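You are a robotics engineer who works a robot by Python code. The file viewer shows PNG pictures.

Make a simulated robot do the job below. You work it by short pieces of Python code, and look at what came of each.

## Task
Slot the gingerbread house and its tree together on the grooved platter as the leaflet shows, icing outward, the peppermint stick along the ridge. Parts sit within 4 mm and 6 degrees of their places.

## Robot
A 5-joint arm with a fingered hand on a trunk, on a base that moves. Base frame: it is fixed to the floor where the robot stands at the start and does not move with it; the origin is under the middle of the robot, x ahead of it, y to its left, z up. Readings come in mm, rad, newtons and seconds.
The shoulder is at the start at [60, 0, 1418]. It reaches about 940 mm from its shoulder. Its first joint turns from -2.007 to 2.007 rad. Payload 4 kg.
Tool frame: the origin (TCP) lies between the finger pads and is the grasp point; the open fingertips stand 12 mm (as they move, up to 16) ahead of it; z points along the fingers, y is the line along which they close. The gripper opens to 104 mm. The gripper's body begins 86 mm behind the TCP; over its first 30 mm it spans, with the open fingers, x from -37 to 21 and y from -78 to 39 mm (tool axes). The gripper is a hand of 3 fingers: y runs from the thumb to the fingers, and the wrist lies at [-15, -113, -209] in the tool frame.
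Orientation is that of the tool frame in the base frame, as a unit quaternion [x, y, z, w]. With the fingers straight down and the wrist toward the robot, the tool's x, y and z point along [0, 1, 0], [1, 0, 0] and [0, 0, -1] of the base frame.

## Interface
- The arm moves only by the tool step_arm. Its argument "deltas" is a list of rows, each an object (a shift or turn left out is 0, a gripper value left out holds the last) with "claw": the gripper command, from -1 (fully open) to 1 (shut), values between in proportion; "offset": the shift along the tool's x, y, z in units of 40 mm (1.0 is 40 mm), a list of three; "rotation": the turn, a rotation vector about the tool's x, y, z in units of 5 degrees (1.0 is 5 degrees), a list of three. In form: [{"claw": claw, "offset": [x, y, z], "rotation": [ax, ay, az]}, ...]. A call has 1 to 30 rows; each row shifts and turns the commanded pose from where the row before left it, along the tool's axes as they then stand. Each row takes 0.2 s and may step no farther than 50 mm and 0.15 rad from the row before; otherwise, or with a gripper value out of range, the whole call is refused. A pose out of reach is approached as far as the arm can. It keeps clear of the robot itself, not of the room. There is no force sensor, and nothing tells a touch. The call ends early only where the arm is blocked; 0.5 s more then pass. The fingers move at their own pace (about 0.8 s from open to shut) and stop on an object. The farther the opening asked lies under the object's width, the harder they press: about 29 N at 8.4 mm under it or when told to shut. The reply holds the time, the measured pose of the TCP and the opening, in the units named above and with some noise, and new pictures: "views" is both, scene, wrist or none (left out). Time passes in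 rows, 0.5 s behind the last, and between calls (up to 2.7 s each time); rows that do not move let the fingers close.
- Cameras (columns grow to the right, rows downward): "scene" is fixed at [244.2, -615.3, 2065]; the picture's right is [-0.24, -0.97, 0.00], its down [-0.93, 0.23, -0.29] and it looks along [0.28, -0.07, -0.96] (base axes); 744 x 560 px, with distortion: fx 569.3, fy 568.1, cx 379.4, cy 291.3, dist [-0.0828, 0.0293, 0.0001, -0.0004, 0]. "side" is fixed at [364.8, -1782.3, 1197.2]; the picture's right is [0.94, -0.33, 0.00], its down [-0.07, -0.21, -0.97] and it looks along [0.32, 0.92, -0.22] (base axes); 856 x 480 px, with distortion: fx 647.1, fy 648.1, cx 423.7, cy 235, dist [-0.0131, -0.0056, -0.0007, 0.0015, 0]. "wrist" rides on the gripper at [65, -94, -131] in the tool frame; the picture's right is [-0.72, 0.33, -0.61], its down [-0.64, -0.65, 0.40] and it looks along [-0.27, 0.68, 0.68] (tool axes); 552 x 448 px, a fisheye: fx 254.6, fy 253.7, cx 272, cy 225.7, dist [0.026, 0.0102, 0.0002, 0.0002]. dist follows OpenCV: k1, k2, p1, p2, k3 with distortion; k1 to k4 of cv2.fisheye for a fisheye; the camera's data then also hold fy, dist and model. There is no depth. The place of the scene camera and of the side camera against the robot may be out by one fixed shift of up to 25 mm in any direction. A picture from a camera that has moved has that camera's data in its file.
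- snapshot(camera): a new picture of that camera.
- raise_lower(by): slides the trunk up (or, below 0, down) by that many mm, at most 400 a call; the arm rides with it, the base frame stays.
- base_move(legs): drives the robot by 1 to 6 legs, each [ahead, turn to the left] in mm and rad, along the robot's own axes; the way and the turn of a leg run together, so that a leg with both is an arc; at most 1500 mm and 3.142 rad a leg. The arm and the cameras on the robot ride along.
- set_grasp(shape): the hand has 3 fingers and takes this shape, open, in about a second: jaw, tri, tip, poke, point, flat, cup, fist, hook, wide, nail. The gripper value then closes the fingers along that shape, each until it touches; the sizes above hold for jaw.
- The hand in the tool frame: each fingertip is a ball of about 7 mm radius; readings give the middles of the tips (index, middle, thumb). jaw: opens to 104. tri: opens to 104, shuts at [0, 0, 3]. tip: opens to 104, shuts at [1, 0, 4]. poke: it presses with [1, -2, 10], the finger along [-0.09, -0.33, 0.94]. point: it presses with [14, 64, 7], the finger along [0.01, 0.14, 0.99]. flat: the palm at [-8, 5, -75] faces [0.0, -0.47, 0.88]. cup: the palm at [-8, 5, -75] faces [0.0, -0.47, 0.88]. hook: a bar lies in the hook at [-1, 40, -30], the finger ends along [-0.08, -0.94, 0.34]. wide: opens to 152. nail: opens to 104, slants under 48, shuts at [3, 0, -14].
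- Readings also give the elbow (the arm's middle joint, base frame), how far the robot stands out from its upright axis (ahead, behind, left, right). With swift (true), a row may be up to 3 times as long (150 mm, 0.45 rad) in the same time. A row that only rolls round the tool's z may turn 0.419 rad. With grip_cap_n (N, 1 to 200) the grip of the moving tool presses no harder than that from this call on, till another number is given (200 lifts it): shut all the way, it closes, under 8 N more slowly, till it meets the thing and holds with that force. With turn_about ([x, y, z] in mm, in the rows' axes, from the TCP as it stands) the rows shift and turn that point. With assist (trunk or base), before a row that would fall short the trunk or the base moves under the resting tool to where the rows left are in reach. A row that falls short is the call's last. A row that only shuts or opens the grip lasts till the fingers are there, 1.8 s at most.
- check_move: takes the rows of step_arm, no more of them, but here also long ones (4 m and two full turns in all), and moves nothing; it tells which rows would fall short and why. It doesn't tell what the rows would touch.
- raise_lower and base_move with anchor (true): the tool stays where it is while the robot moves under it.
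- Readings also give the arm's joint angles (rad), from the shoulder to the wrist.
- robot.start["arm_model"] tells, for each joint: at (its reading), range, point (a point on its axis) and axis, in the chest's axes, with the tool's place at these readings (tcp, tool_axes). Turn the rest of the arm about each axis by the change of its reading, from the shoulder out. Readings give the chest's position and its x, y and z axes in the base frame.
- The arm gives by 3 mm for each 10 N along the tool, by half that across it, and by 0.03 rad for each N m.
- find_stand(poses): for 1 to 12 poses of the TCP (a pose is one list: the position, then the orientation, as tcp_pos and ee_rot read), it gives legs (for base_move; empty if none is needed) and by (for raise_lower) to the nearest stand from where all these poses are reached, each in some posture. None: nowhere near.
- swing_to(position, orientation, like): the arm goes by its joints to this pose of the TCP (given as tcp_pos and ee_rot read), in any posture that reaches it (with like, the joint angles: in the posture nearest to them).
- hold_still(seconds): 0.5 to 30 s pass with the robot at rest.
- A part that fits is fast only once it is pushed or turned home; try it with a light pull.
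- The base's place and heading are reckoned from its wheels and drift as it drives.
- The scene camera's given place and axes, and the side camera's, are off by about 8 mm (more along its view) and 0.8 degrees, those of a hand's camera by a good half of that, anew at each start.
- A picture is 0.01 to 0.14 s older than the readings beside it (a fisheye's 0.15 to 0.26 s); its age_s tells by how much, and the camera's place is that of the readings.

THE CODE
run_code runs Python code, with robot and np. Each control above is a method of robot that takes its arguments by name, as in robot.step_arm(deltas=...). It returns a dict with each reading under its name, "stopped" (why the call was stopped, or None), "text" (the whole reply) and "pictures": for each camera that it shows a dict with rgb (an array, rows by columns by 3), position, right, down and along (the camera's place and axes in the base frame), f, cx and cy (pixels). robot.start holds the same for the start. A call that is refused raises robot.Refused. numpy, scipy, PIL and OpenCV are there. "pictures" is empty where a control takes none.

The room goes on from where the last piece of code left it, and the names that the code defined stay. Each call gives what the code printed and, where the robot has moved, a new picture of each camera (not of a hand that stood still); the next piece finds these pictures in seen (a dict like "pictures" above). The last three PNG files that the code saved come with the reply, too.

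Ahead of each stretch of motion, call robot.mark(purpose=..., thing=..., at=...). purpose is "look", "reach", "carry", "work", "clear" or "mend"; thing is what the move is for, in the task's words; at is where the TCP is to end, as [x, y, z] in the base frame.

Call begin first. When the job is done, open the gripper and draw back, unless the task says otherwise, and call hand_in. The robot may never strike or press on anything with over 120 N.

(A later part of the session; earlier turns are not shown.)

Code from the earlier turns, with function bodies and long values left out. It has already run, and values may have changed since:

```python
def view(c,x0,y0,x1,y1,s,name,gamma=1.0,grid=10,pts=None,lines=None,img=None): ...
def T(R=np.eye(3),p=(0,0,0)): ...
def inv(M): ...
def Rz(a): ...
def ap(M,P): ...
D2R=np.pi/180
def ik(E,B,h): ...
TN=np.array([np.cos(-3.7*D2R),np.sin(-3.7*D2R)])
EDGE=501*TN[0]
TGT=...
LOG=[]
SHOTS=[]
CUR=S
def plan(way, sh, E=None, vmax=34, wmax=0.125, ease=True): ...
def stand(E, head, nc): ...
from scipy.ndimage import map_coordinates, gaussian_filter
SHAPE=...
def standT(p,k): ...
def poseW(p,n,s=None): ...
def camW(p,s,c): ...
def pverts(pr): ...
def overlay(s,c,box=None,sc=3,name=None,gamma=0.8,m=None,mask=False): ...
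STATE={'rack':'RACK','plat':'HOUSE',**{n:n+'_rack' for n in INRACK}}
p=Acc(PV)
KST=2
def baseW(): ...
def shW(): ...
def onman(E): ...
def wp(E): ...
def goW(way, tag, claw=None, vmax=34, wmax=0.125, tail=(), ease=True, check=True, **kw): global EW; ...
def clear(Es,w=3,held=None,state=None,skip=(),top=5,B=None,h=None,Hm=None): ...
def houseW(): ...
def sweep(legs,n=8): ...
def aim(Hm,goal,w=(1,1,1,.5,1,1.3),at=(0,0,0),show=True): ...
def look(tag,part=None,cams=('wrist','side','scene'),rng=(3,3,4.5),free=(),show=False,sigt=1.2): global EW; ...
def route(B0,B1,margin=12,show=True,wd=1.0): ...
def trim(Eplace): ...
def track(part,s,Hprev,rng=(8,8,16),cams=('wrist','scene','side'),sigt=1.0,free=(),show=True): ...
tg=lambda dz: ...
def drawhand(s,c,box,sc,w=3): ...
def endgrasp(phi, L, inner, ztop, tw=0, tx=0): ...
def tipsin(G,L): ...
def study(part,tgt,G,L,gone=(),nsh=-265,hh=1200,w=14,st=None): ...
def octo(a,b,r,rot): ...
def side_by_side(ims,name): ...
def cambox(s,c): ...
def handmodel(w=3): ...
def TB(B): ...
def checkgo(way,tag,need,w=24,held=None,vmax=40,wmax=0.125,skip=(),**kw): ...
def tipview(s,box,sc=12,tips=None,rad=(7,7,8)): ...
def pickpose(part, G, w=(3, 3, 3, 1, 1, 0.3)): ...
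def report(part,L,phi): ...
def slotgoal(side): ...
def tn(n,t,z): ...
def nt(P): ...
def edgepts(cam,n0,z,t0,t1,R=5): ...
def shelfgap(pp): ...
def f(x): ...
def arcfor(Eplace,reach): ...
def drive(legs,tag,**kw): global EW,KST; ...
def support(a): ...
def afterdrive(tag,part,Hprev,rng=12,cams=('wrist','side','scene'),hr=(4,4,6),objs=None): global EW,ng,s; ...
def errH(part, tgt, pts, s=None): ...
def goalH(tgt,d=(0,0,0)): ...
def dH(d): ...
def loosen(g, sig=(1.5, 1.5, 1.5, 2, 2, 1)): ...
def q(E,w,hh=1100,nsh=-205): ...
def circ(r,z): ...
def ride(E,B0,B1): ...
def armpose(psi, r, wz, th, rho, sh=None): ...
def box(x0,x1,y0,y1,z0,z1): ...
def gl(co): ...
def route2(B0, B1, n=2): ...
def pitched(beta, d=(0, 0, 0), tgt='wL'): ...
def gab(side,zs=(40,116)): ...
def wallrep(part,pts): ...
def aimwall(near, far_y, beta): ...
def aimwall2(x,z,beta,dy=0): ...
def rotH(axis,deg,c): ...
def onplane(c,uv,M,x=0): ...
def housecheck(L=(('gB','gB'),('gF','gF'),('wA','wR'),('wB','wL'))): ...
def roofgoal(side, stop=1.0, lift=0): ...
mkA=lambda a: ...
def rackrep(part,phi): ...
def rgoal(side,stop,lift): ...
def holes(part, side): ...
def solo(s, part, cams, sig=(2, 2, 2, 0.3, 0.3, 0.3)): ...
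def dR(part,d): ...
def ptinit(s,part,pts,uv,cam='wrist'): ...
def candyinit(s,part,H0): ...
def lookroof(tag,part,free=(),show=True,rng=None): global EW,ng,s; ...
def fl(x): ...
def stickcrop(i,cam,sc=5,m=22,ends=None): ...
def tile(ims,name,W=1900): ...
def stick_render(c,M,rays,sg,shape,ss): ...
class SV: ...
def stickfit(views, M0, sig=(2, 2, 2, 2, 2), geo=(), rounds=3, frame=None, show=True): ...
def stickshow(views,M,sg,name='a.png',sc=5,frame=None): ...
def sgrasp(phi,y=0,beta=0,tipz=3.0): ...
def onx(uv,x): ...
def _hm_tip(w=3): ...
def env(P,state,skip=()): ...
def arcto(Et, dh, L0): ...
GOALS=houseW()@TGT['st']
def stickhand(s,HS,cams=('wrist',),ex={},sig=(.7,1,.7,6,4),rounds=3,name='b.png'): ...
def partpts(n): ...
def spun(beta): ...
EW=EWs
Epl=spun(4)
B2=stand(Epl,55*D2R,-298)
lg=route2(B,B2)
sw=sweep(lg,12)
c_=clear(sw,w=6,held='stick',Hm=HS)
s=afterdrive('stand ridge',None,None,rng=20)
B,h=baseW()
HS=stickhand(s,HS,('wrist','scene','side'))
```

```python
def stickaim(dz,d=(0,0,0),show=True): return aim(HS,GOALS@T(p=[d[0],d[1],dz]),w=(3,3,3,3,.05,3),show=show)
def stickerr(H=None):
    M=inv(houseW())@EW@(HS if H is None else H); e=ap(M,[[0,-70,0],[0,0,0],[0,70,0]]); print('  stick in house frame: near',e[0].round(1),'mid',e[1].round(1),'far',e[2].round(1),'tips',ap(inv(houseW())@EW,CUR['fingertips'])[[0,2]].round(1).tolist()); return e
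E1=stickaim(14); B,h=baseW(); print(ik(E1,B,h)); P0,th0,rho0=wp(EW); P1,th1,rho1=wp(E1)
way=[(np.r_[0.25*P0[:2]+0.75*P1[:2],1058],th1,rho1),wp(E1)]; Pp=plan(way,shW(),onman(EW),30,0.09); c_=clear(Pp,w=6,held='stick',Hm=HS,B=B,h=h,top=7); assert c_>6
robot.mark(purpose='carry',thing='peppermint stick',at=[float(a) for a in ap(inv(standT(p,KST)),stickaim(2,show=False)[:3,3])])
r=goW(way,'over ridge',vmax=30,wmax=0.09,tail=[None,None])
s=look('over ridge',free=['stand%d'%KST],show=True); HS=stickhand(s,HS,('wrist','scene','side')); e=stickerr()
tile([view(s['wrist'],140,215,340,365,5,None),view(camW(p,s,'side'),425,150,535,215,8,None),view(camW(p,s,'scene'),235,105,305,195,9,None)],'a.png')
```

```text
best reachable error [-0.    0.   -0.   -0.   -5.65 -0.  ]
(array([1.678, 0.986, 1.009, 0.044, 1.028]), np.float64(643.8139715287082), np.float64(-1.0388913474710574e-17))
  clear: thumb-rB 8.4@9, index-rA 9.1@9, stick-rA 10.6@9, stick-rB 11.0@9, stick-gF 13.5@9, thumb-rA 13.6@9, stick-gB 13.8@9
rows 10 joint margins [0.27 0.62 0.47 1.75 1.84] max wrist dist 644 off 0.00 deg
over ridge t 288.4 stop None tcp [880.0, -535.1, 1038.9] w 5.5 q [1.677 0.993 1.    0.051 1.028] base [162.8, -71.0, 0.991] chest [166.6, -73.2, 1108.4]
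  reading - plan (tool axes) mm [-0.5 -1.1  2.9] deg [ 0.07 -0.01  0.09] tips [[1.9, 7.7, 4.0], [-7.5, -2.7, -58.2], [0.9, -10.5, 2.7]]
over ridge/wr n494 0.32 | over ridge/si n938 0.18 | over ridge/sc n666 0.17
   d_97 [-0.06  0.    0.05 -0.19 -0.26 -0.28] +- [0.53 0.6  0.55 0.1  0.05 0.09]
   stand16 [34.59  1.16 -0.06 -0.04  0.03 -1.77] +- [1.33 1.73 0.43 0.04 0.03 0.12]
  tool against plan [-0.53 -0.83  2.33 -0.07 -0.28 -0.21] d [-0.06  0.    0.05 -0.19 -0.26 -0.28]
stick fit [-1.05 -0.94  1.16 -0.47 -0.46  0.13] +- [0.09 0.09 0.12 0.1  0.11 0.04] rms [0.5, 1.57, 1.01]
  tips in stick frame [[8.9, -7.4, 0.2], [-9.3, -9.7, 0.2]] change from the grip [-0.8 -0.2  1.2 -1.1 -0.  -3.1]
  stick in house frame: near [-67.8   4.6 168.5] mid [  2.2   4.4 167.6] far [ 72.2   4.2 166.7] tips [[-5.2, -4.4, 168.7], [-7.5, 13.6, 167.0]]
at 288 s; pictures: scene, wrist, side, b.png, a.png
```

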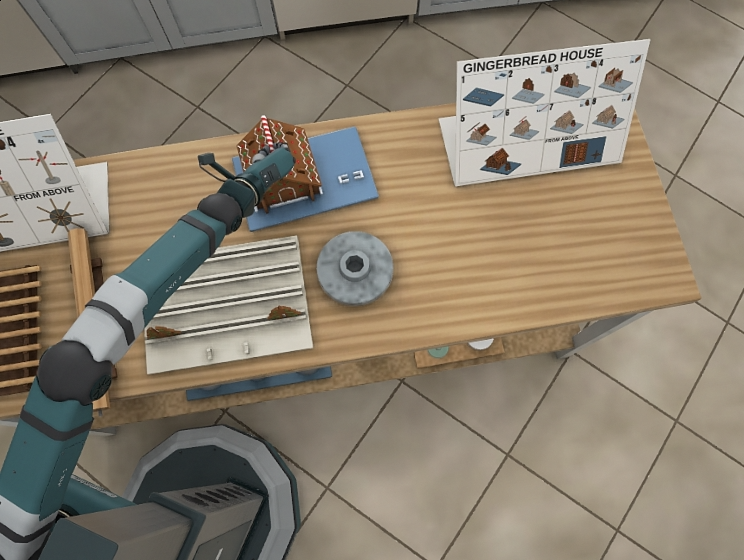

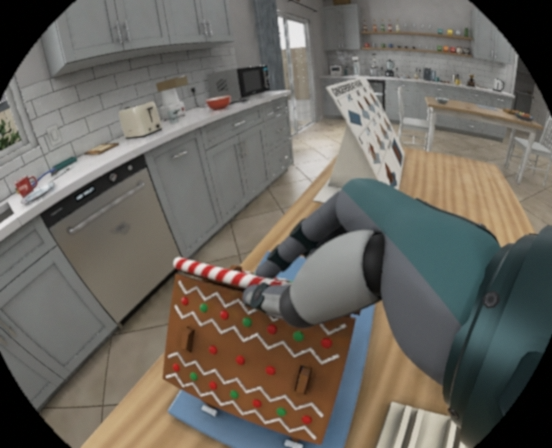

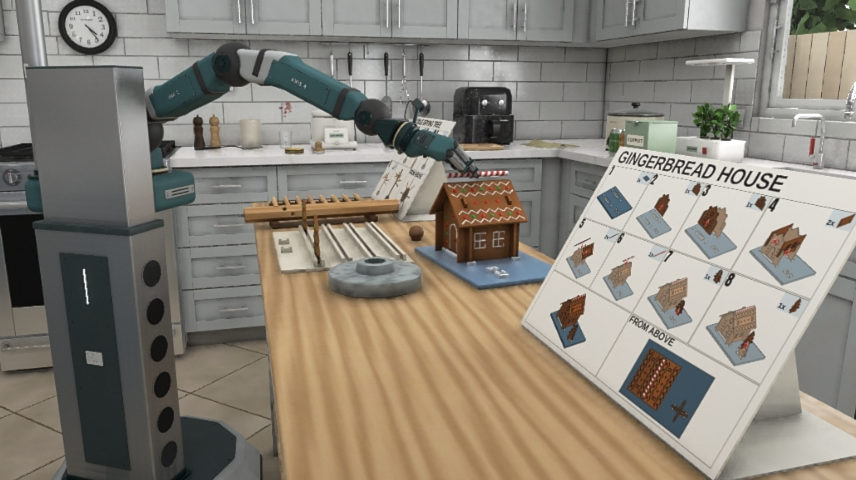

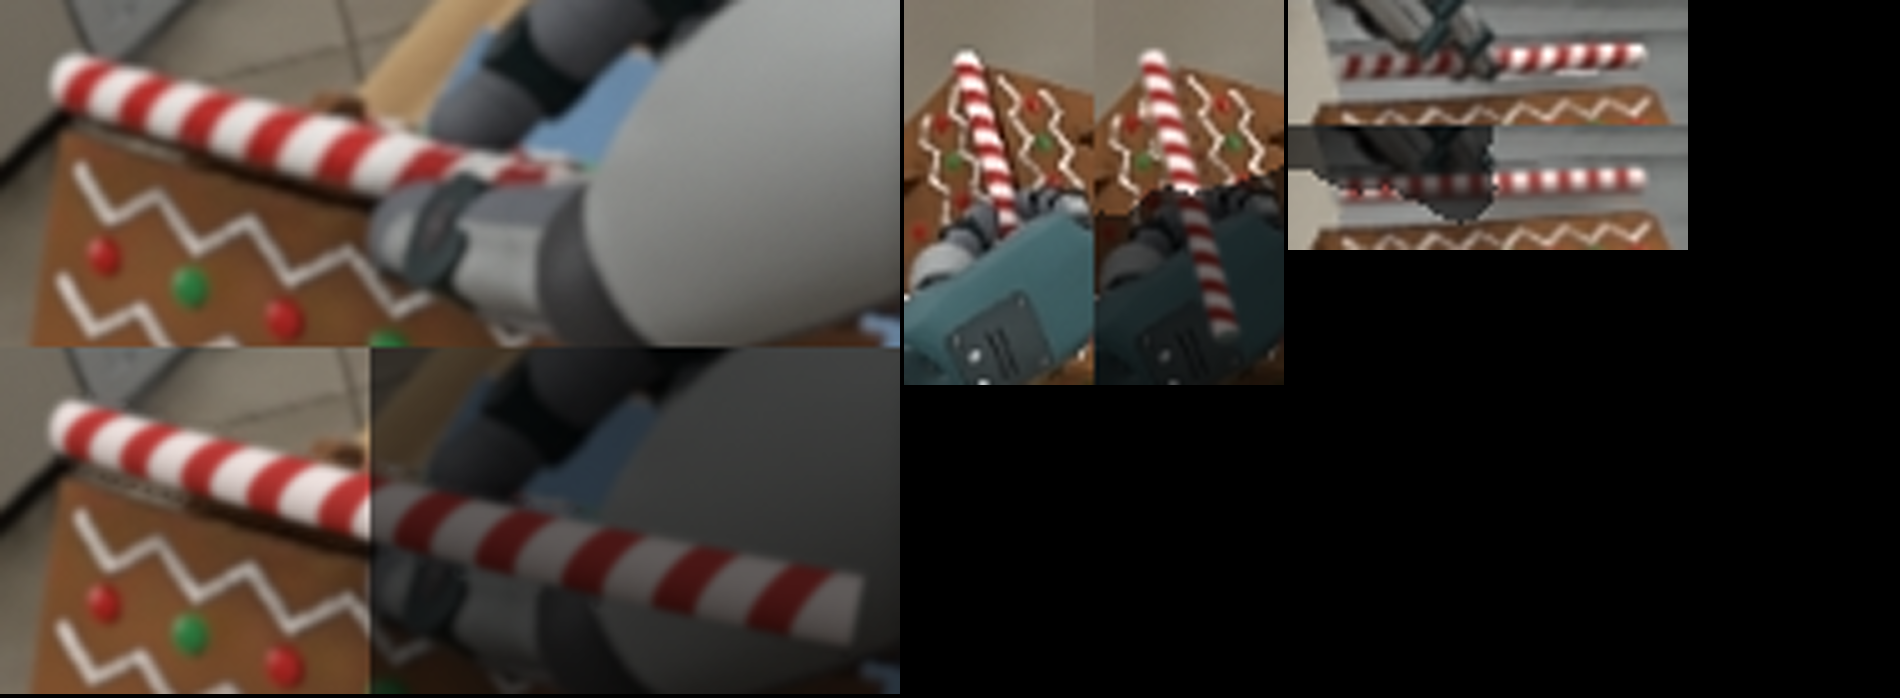

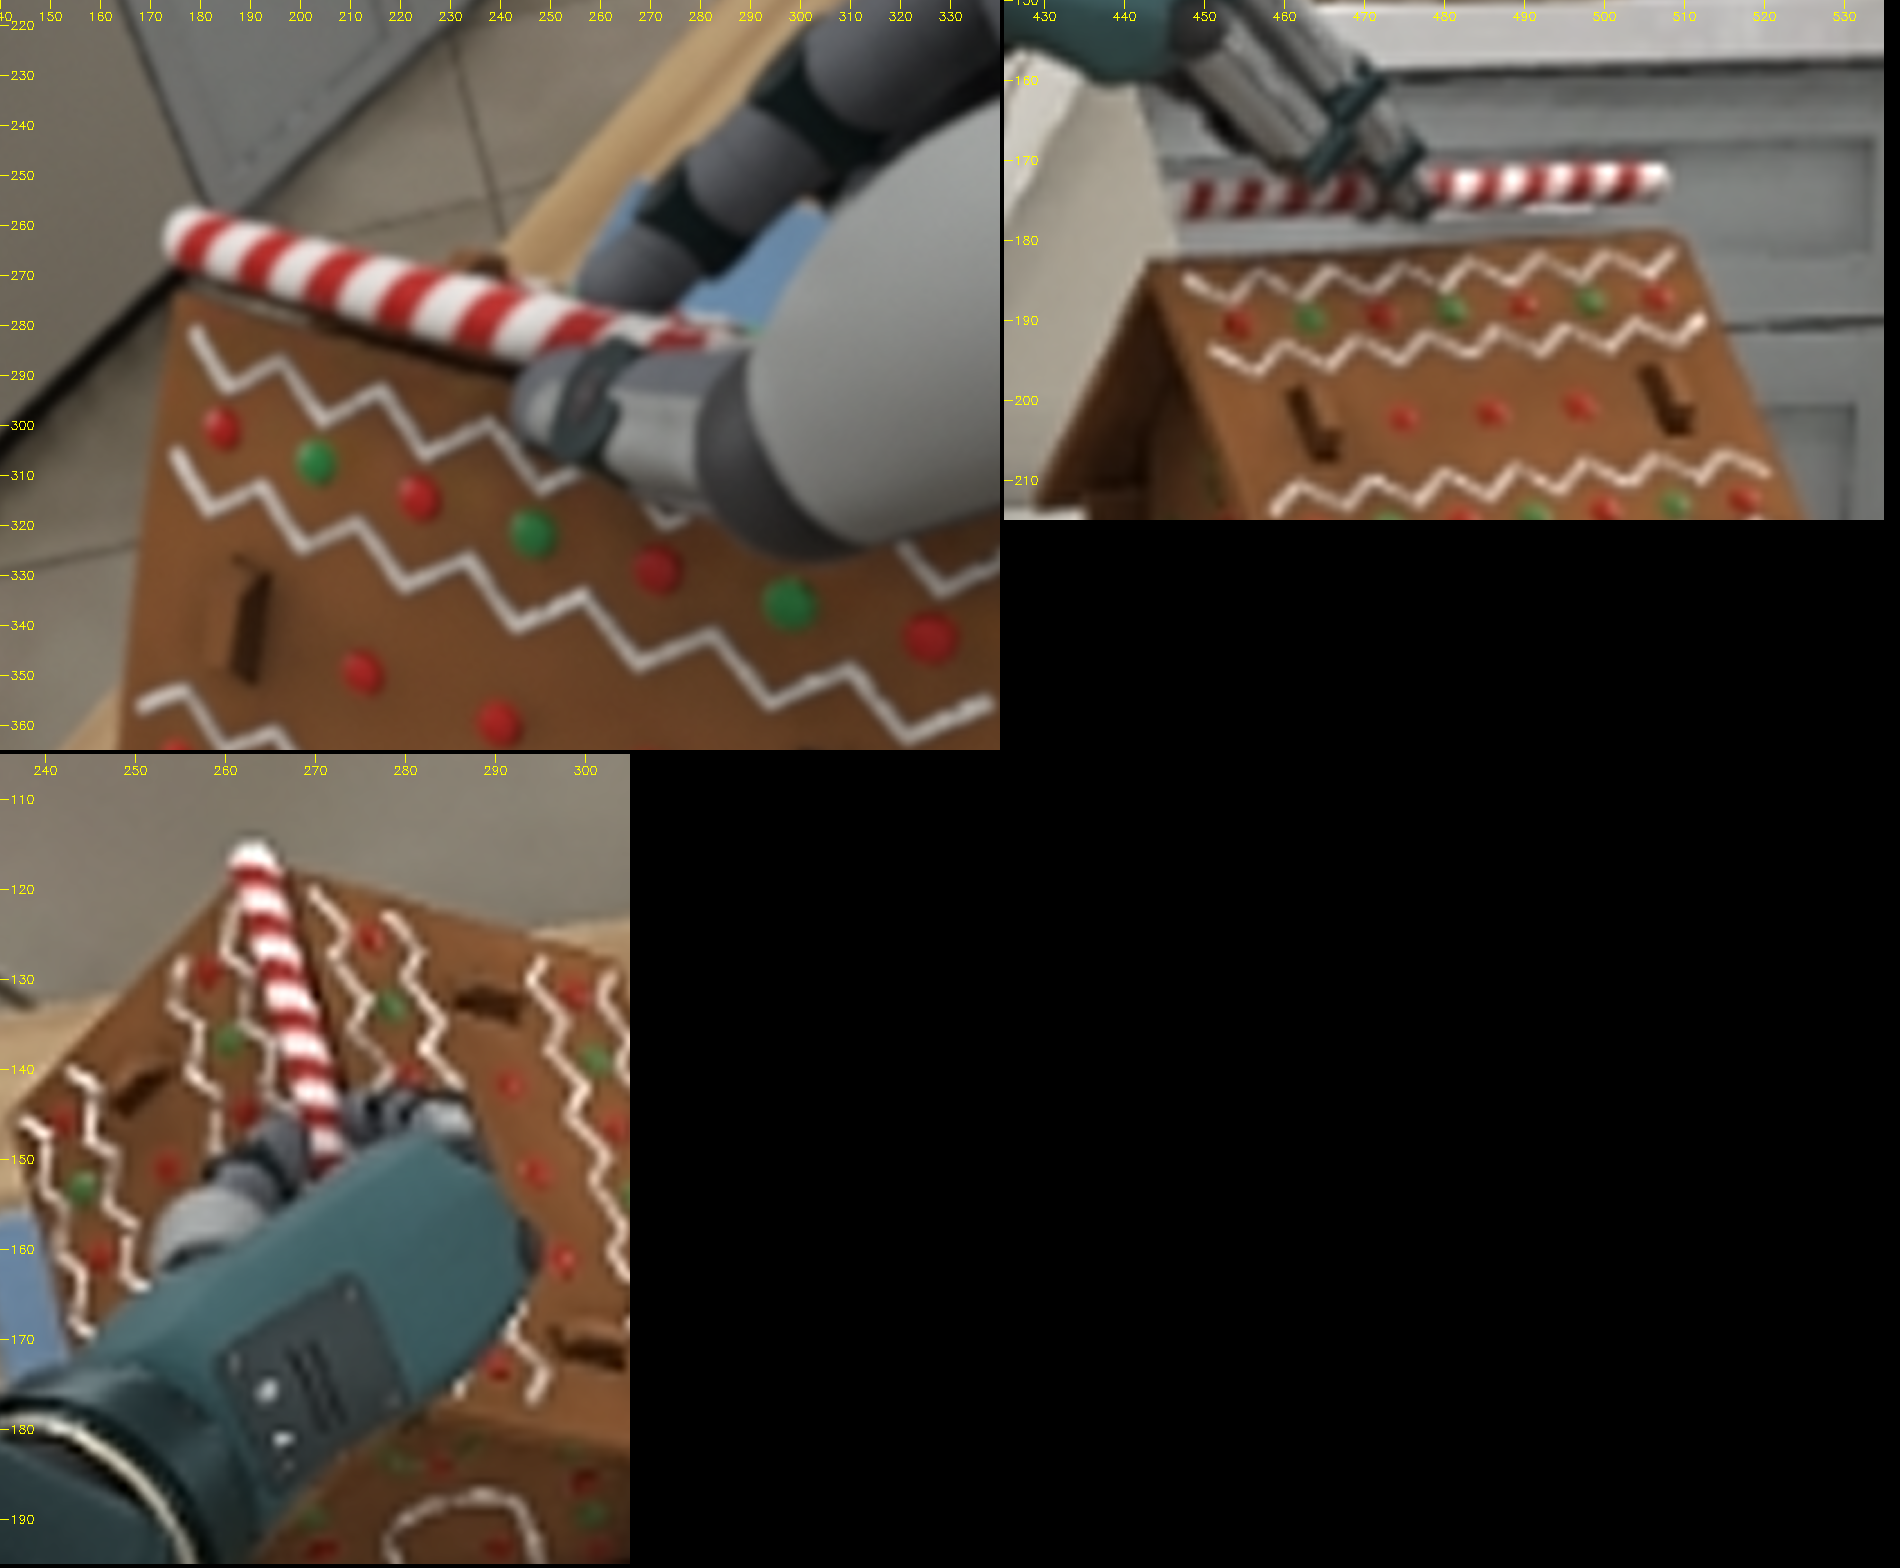

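```python
for n in('rA','rB'):
    V=ap(inv(houseW())@poseW(p,STATE[n]),pverts(SHAPE[n](p)[0])); V=V[V[:,2]>140]; print(n,V.round(1).tolist())
a=SHOTS[96]; c=camW(p,a,'scene'); Hh=houseW()
ys=np.arange(-14,14.1,0.25); out=[]
for x0,x1 in((-68,-55),(-42,-5),(5,42),(55,68)):
    Pq=np.array([[[x,y,150] for x in np.linspace(x0,x1,20)] for y in ys]); u=c.proj(ap(Hh,Pq.reshape(-1,3)))
    g=np.mean([map_coordinates(SHOTS[i]['scene'].img[...,0],[u[:,1],u[:,0]],order=3).reshape(len(ys),-1).mean(1) for i in(90,91,95,96)],0); k=abs(ys)<5
    wv=np.maximum(np.median(g[abs(ys)<7])-g,0)*k; print((x0,x1),'dark line at y',round(float((wv*ys).sum()/wv.sum()),2),g[::4].round(0))
ln=[ap(Hh,[[-76,0.7,150],[76,0.7,150]])]
tile([view(c,235,105,305,195,9,None,gamma=0.7),view(c,235,105,305,195,9,None,gamma=0.7,lines=ln)],'a.png')
```

```text
rA [[-76.7, -5.4, 154.9], [74.7, -4.8, 154.7], [-76.8, -1.4, 150.9], [74.7, -0.8, 150.7]]
rB [[77.5, 6.6, 153.7], [-74.0, 5.3, 154.2], [77.5, 2.5, 149.7], [-74.0, 1.3, 150.2]]
(-68, -55) dark line at y -0.27 [197. 198. 185. 167. 146. 135. 139. 144. 139. 130. 123. 112.  87.  58.  51.  73. 103. 117. 119. 119. 122. 125. 124. 129. 146. 170. 190. 199. 193.]
(-42, -5) dark line at y -0.06 [163. 175. 179. 178. 169. 152. 138. 132. 131. 128. 121. 111.  93.  68.  56.  69.  95. 114. 122. 124. 125. 125. 131. 143. 154. 165. 177. 176. 156.]
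(5, 42) dark line at y 0.13 [158. 171. 181. 177. 162. 147. 138. 134. 134. 132. 127. 119. 101.  72.  52.  61.  92. 118. 128. 127. 125. 125. 126. 134. 155. 175. 177. 163. 151.]
(55, 68) dark line at y -1.75 [165. 181. 186. 181. 171. 158. 142. 133. 130. 125. 113. 102. 105. 122. 139. 141. 131. 121. 121. 128. 133. 131. 124. 123. 137. 157. 173. 188. 195.]
at 288 s; pictures: a.png
```

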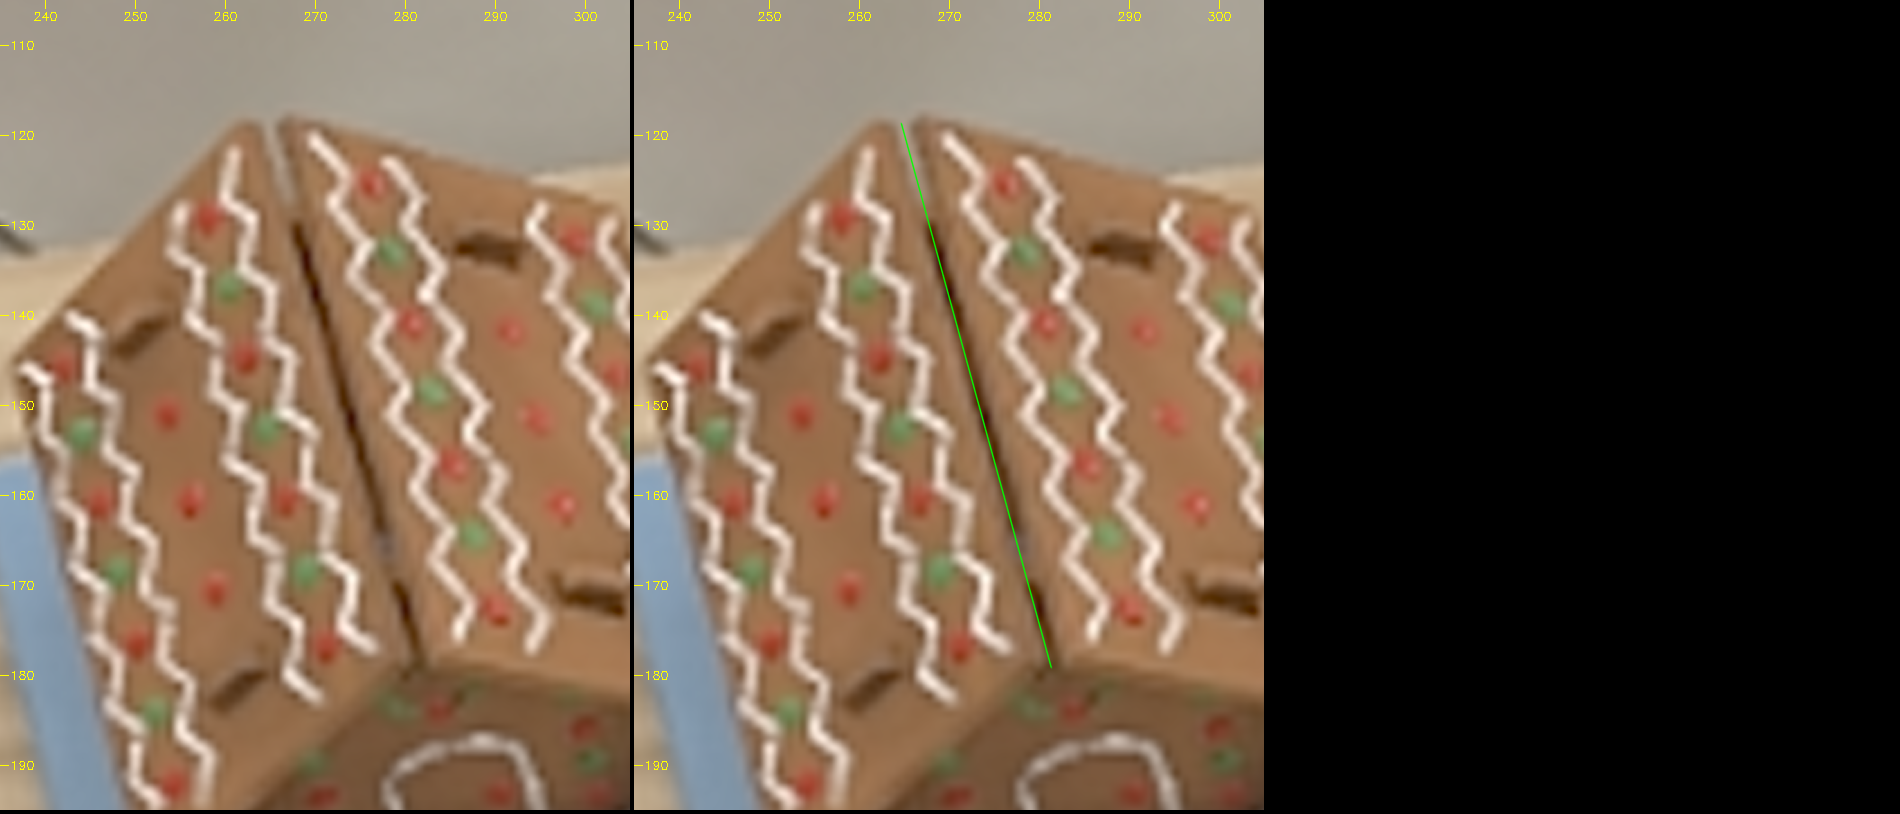

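```python
TGT['st']=T(Rz(-np.pi/2+0.25*D2R),[0.2,0.1,156.1]); GOALS=houseW()@TGT['st']
E1=stickaim(6.5); Pp=plan([wp(E1)],shW(),onman(EW),5,0.03); clear(Pp,w=5,held='stick',Hm=HS,top=7)
r=goW([E1],'lower stick',vmax=5,wmax=0.03,tail=[None,None])
s=look('lower stick',free=['stand%d'%KST]); HS=stickhand(s,HS,('wrist','scene','side')); e=stickerr()
tile([view(s['wrist'],140,215,340,365,5,None),view(camW(p,s,'side'),425,150,535,215,8,None),view(camW(p,s,'scene'),235,105,305,195,9,None)],'a.png')
```

```text
best reachable error [-0.    0.   -0.   -0.   -8.01 -0.01]
  clear: thumb-rB 0.2@2, index-rA 2.9@2, stick-rA 4.9@2, stick-rB 5.1@2, thumb-rA 6.3@2, stick-gF 7.1@2, stick-gB 7.4@2
rows 3 joint margins [0.27 1.31 0.97 1.98 1.98] max wrist dist 644 off 0.00 deg
lower stick t 289.4 stop None tcp [877.3, -540.5, 1035.8] w 3.8 q [ 1.684  1.     1.016 -0.005  1.007] base [162.8, -71.0, 0.991] chest [166.7, -73.2, 1108.4]
  reading - plan (tool axes) mm [ 0.7  0.8 -1.6] deg [0.2  0.02 0.53] tips [[1.1, 9.1, 4.2], [-7.5, -2.7, -58.2], [0.9, -10.5, 2.7]]
  tool against plan [-0.24  0.8  -1.64 -0.01 -0.13  0.19] d [-0.15 -0.02  0.12 -0.21 -0.1  -0.28]
stick fit [ 0.25  0.18 -0.16 -0.5   1.63  0.13] +- [0.1  0.09 0.13 0.11 0.12 0.05] rms [0.43, 1.34, 1.21]
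  tips in stick frame [[9.8, -8.1, -0.5], [-9.8, -9.6, 0.3]] change from the grip [-0.6 -0.   1.1 -1.6 -0.  -1.4]
  stick in house frame: near [-70.4  -2.6 164.4] mid [ -0.4  -0.6 163.4] far [ 69.6   1.3 162.4] tips [[-8.2, -10.6, 164.4], [-10.3, 8.8, 162.5]]
at 289 s; pictures: scene, wrist, side, b.png, a.png
```

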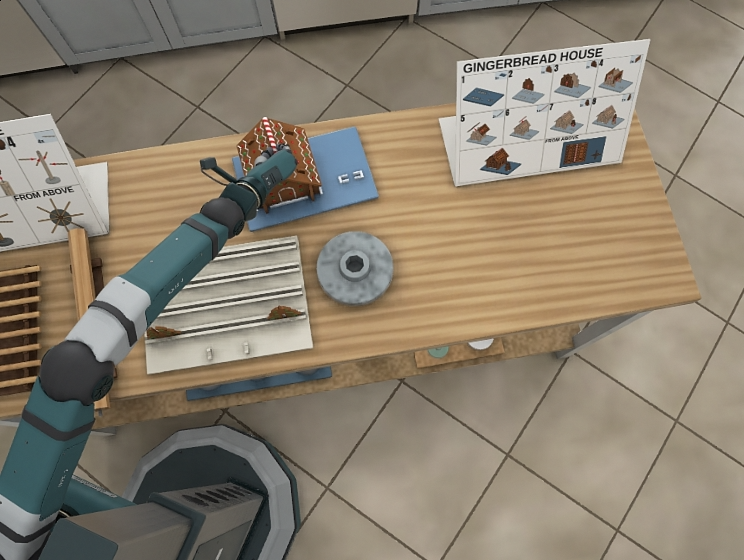

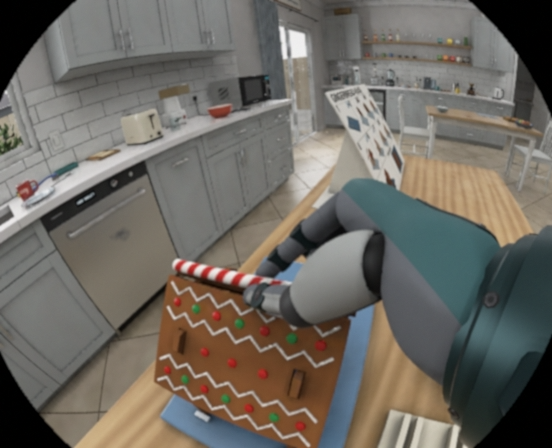

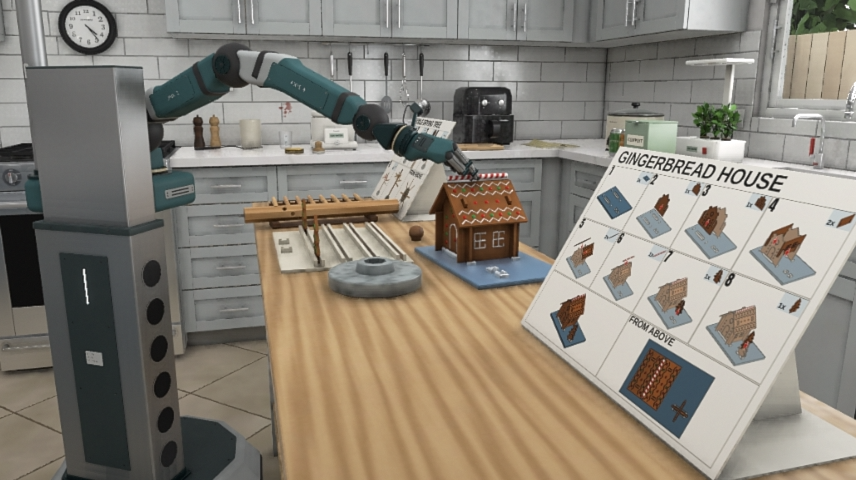

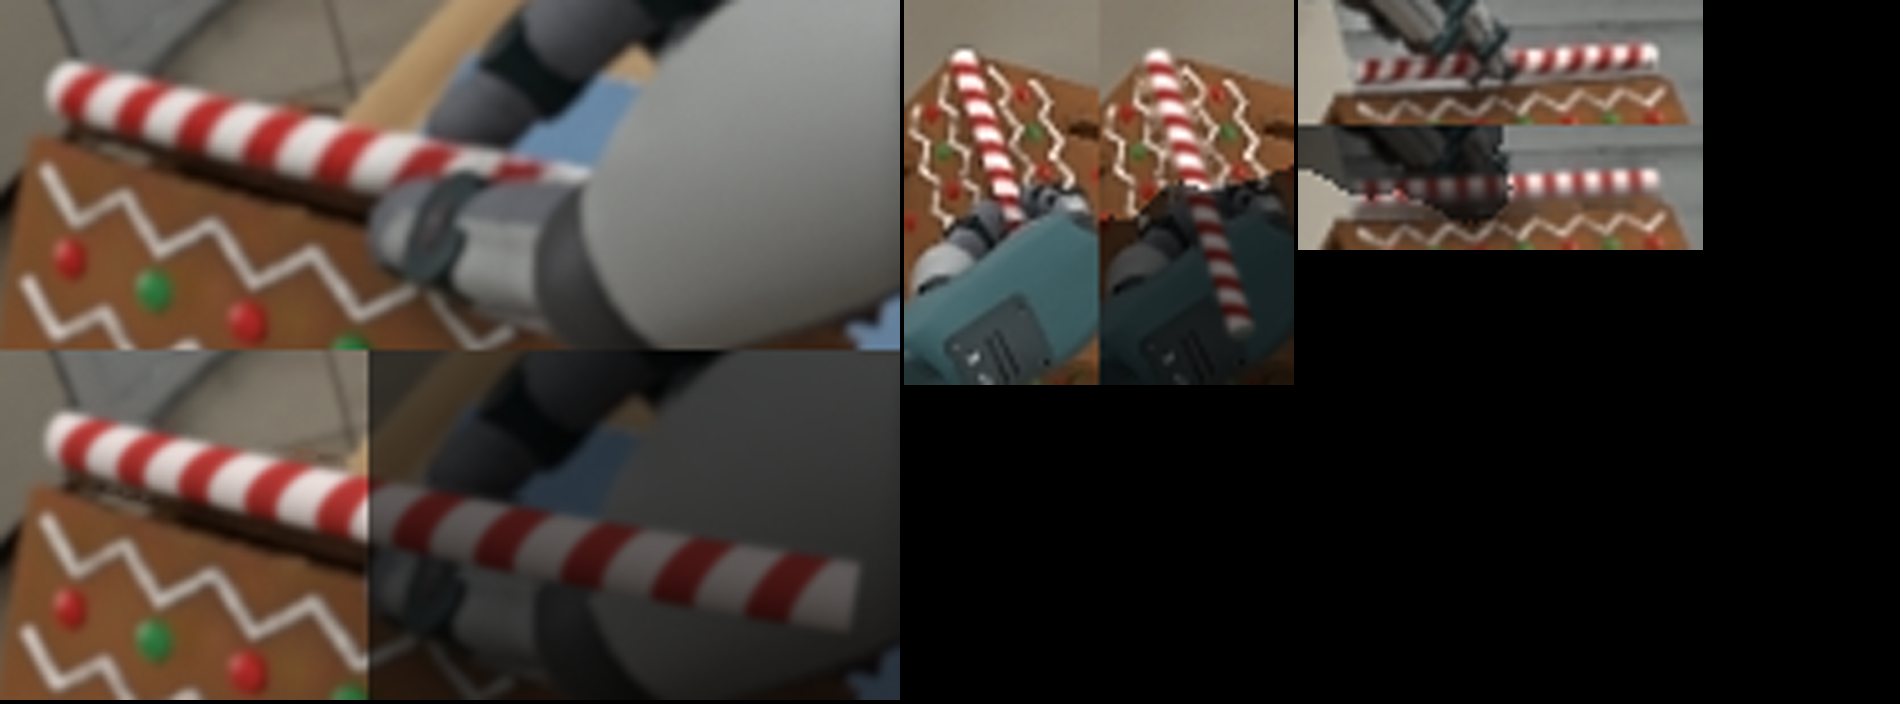

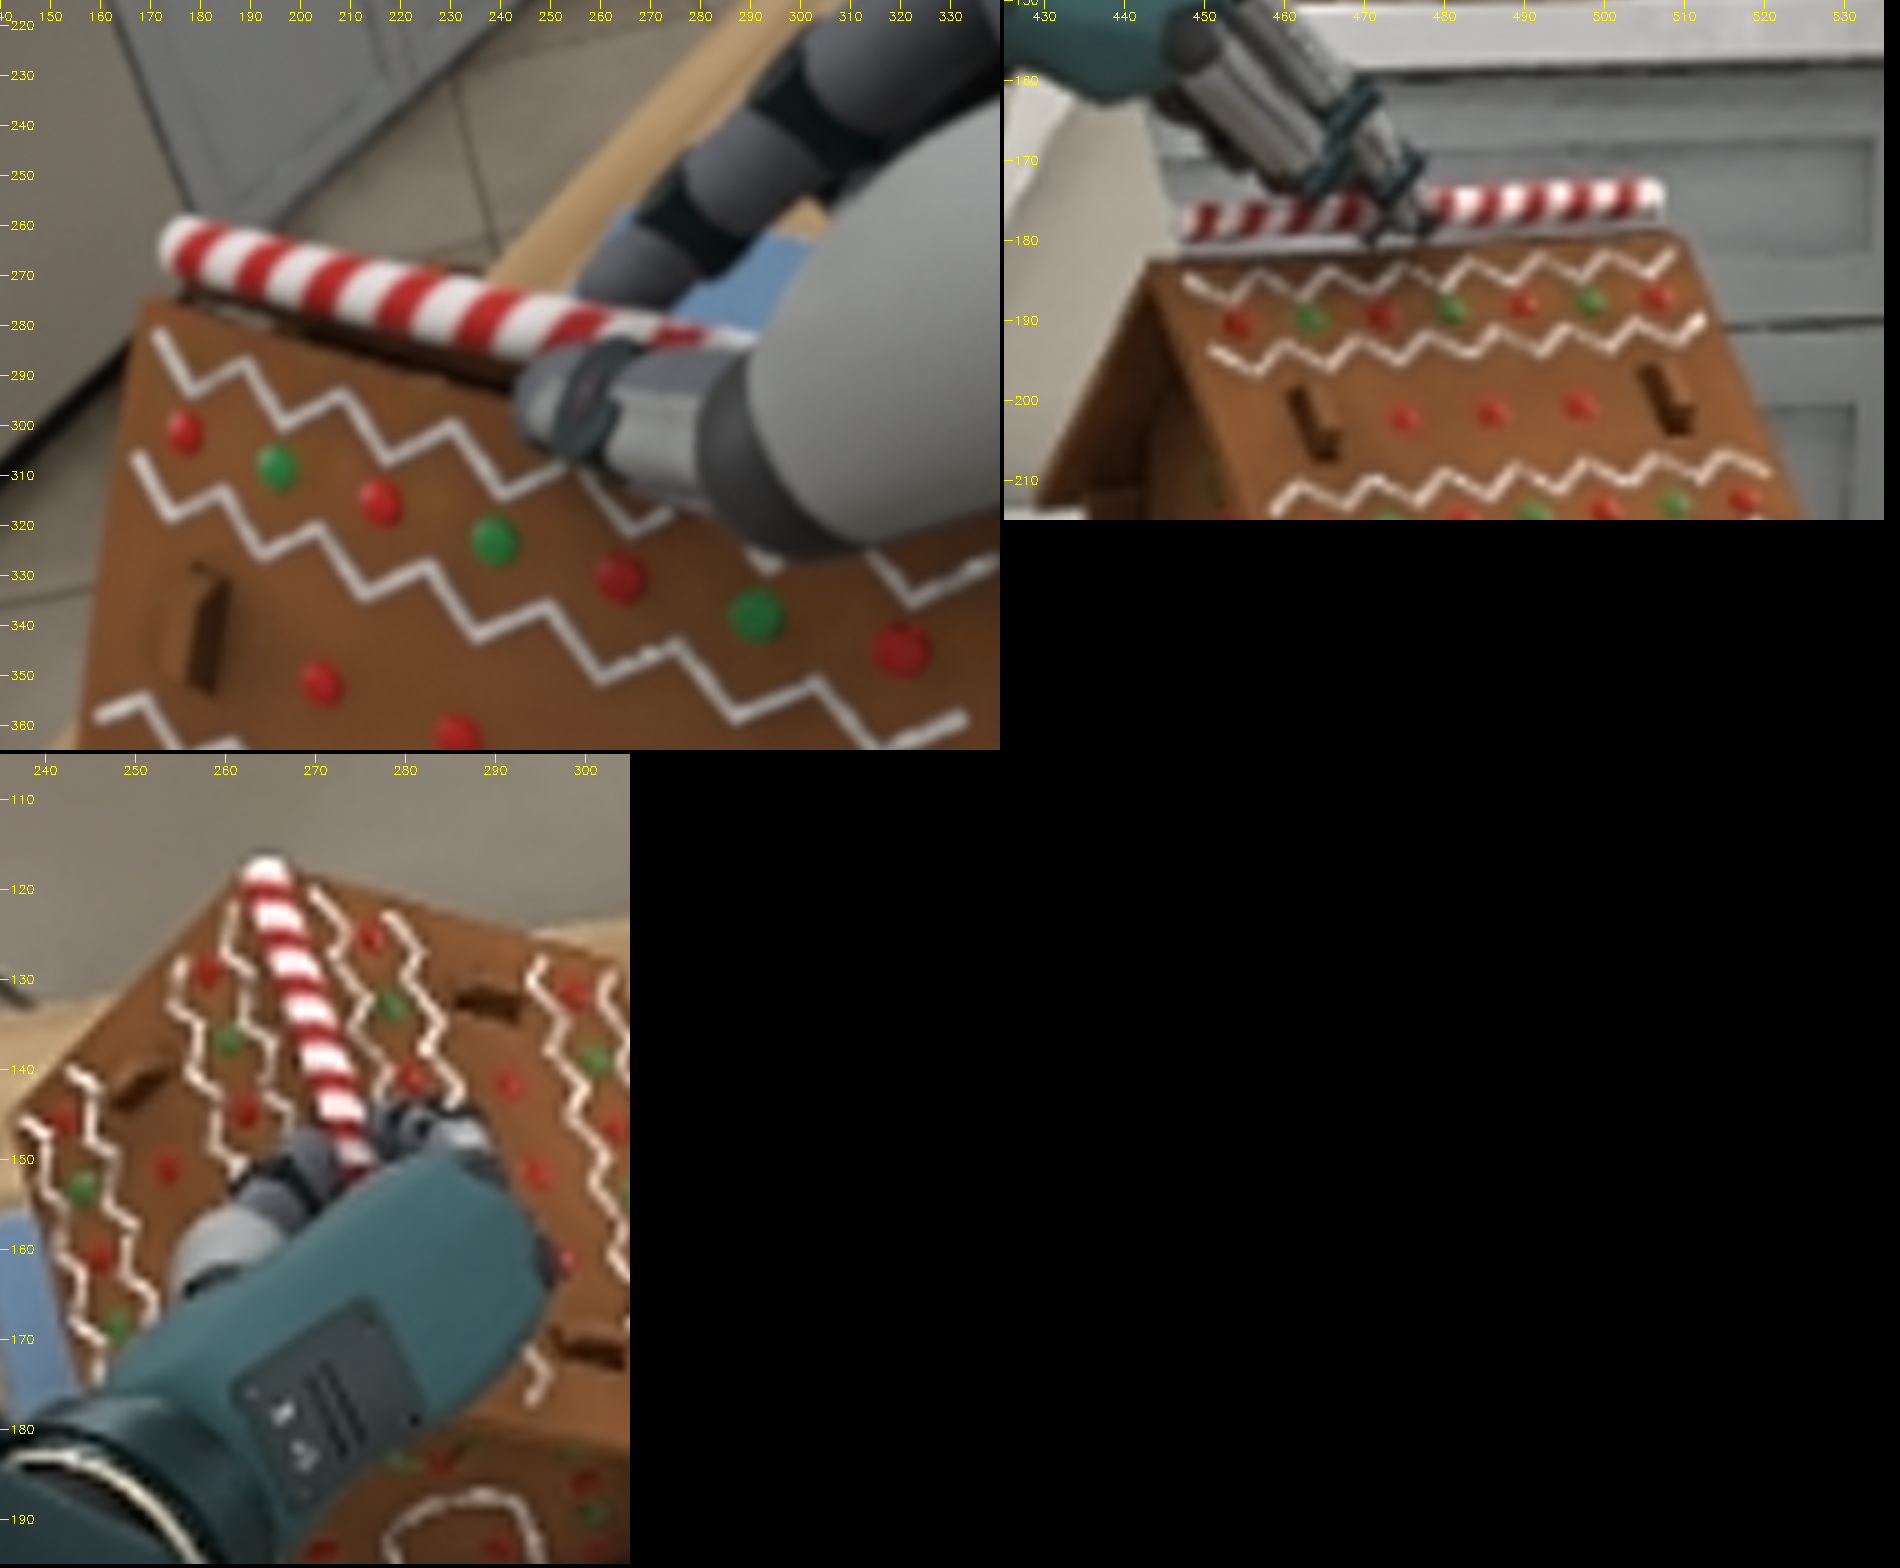

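```python
E1=stickaim(3.7); Pp=plan([wp(E1)],shW(),onman(EW),3,0.025); clear(Pp,w=5,held='stick',Hm=HS,top=7)
r=goW([E1],'seat stick',vmax=3,wmax=0.025,tail=[None,None])
s=look('seat stick',free=['stand%d'%KST]); HS=stickhand(s,HS,('wrist','scene','side')); e=stickerr(); print(CUR['chest_axes'] if 'chest_axes' in CUR else CUR.keys())
tile([view(s['wrist'],140,215,340,365,5,None),view(camW(p,s,'side'),425,150,535,215,8,None),view(camW(p,s,'scene'),235,105,305,195,9,None)],'a.png')
```

```text
best reachable error [-0.    0.   -0.   -0.   -4.36 -0.  ]
  clear: thumb-rB -1.8@3, index-rA -0.1@3, stick-rA 2.2@3, stick-rB 2.9@3, stick-gF 4.3@3, stick-gB 4.6@3, thumb-rA 5.1@3
rows 4 joint margins [0.27 1.31 0.97 1.98 1.94] max wrist dist 644 off 0.00 deg
seat stick t 290.7 stop None tcp [877.7, -539.7, 1031.1] w 3.7 q [1.682 1.009 0.998 0.03  1.059] base [162.8, -71.0, 0.991] chest [166.6, -73.2, 1108.4]
  reading - plan (tool axes) mm [0.2 0.  0.5] deg [-0.18  0.2  -0.29] tips [[1.1, 9.1, 4.2], [-7.5, -2.7, -58.2], [0.9, -10.5, 2.7]]
  tool against plan [ 0.39  0.02  0.51 -0.4   0.07 -0.61] d [-0.12 -0.    0.1  -0.28 -0.15 -0.38]
stick fit [ 0.16  0.34 -0.31  0.03  0.73  0.14] +- [0.09 0.09 0.11 0.1  0.11 0.04] rms [0.47, 1.67, 1.02]
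  tips in stick frame [[9.5, -8.6, -0.2], [-10.1, -9.8, 0.6]] change from the grip [-0.4  0.3  0.7 -1.6 -0.  -0.7]
  stick in house frame: near [-69.3  -2.1 159.6] mid [  0.6  -0.8 159.6] far [ 70.6   0.5 159.6] tips [[-7.8, -10.5, 160.3], [-9.3, 9.1, 159.3]]
dict_keys(['stopped', 'text', 'time', 'tcp_pos', 'ee_rot', 'grip_width', 'shape', 'fingertips', 'joint angles', 'elbow', "joints allow a turn about the tool's z of", 'trunk travel left (down, up)', 'robot x, y, heading', 'stands out', 'chest position', 'chest axes', 'pictures'])
at 291 s; pictures: scene, wrist, side, b.png, a.png
```

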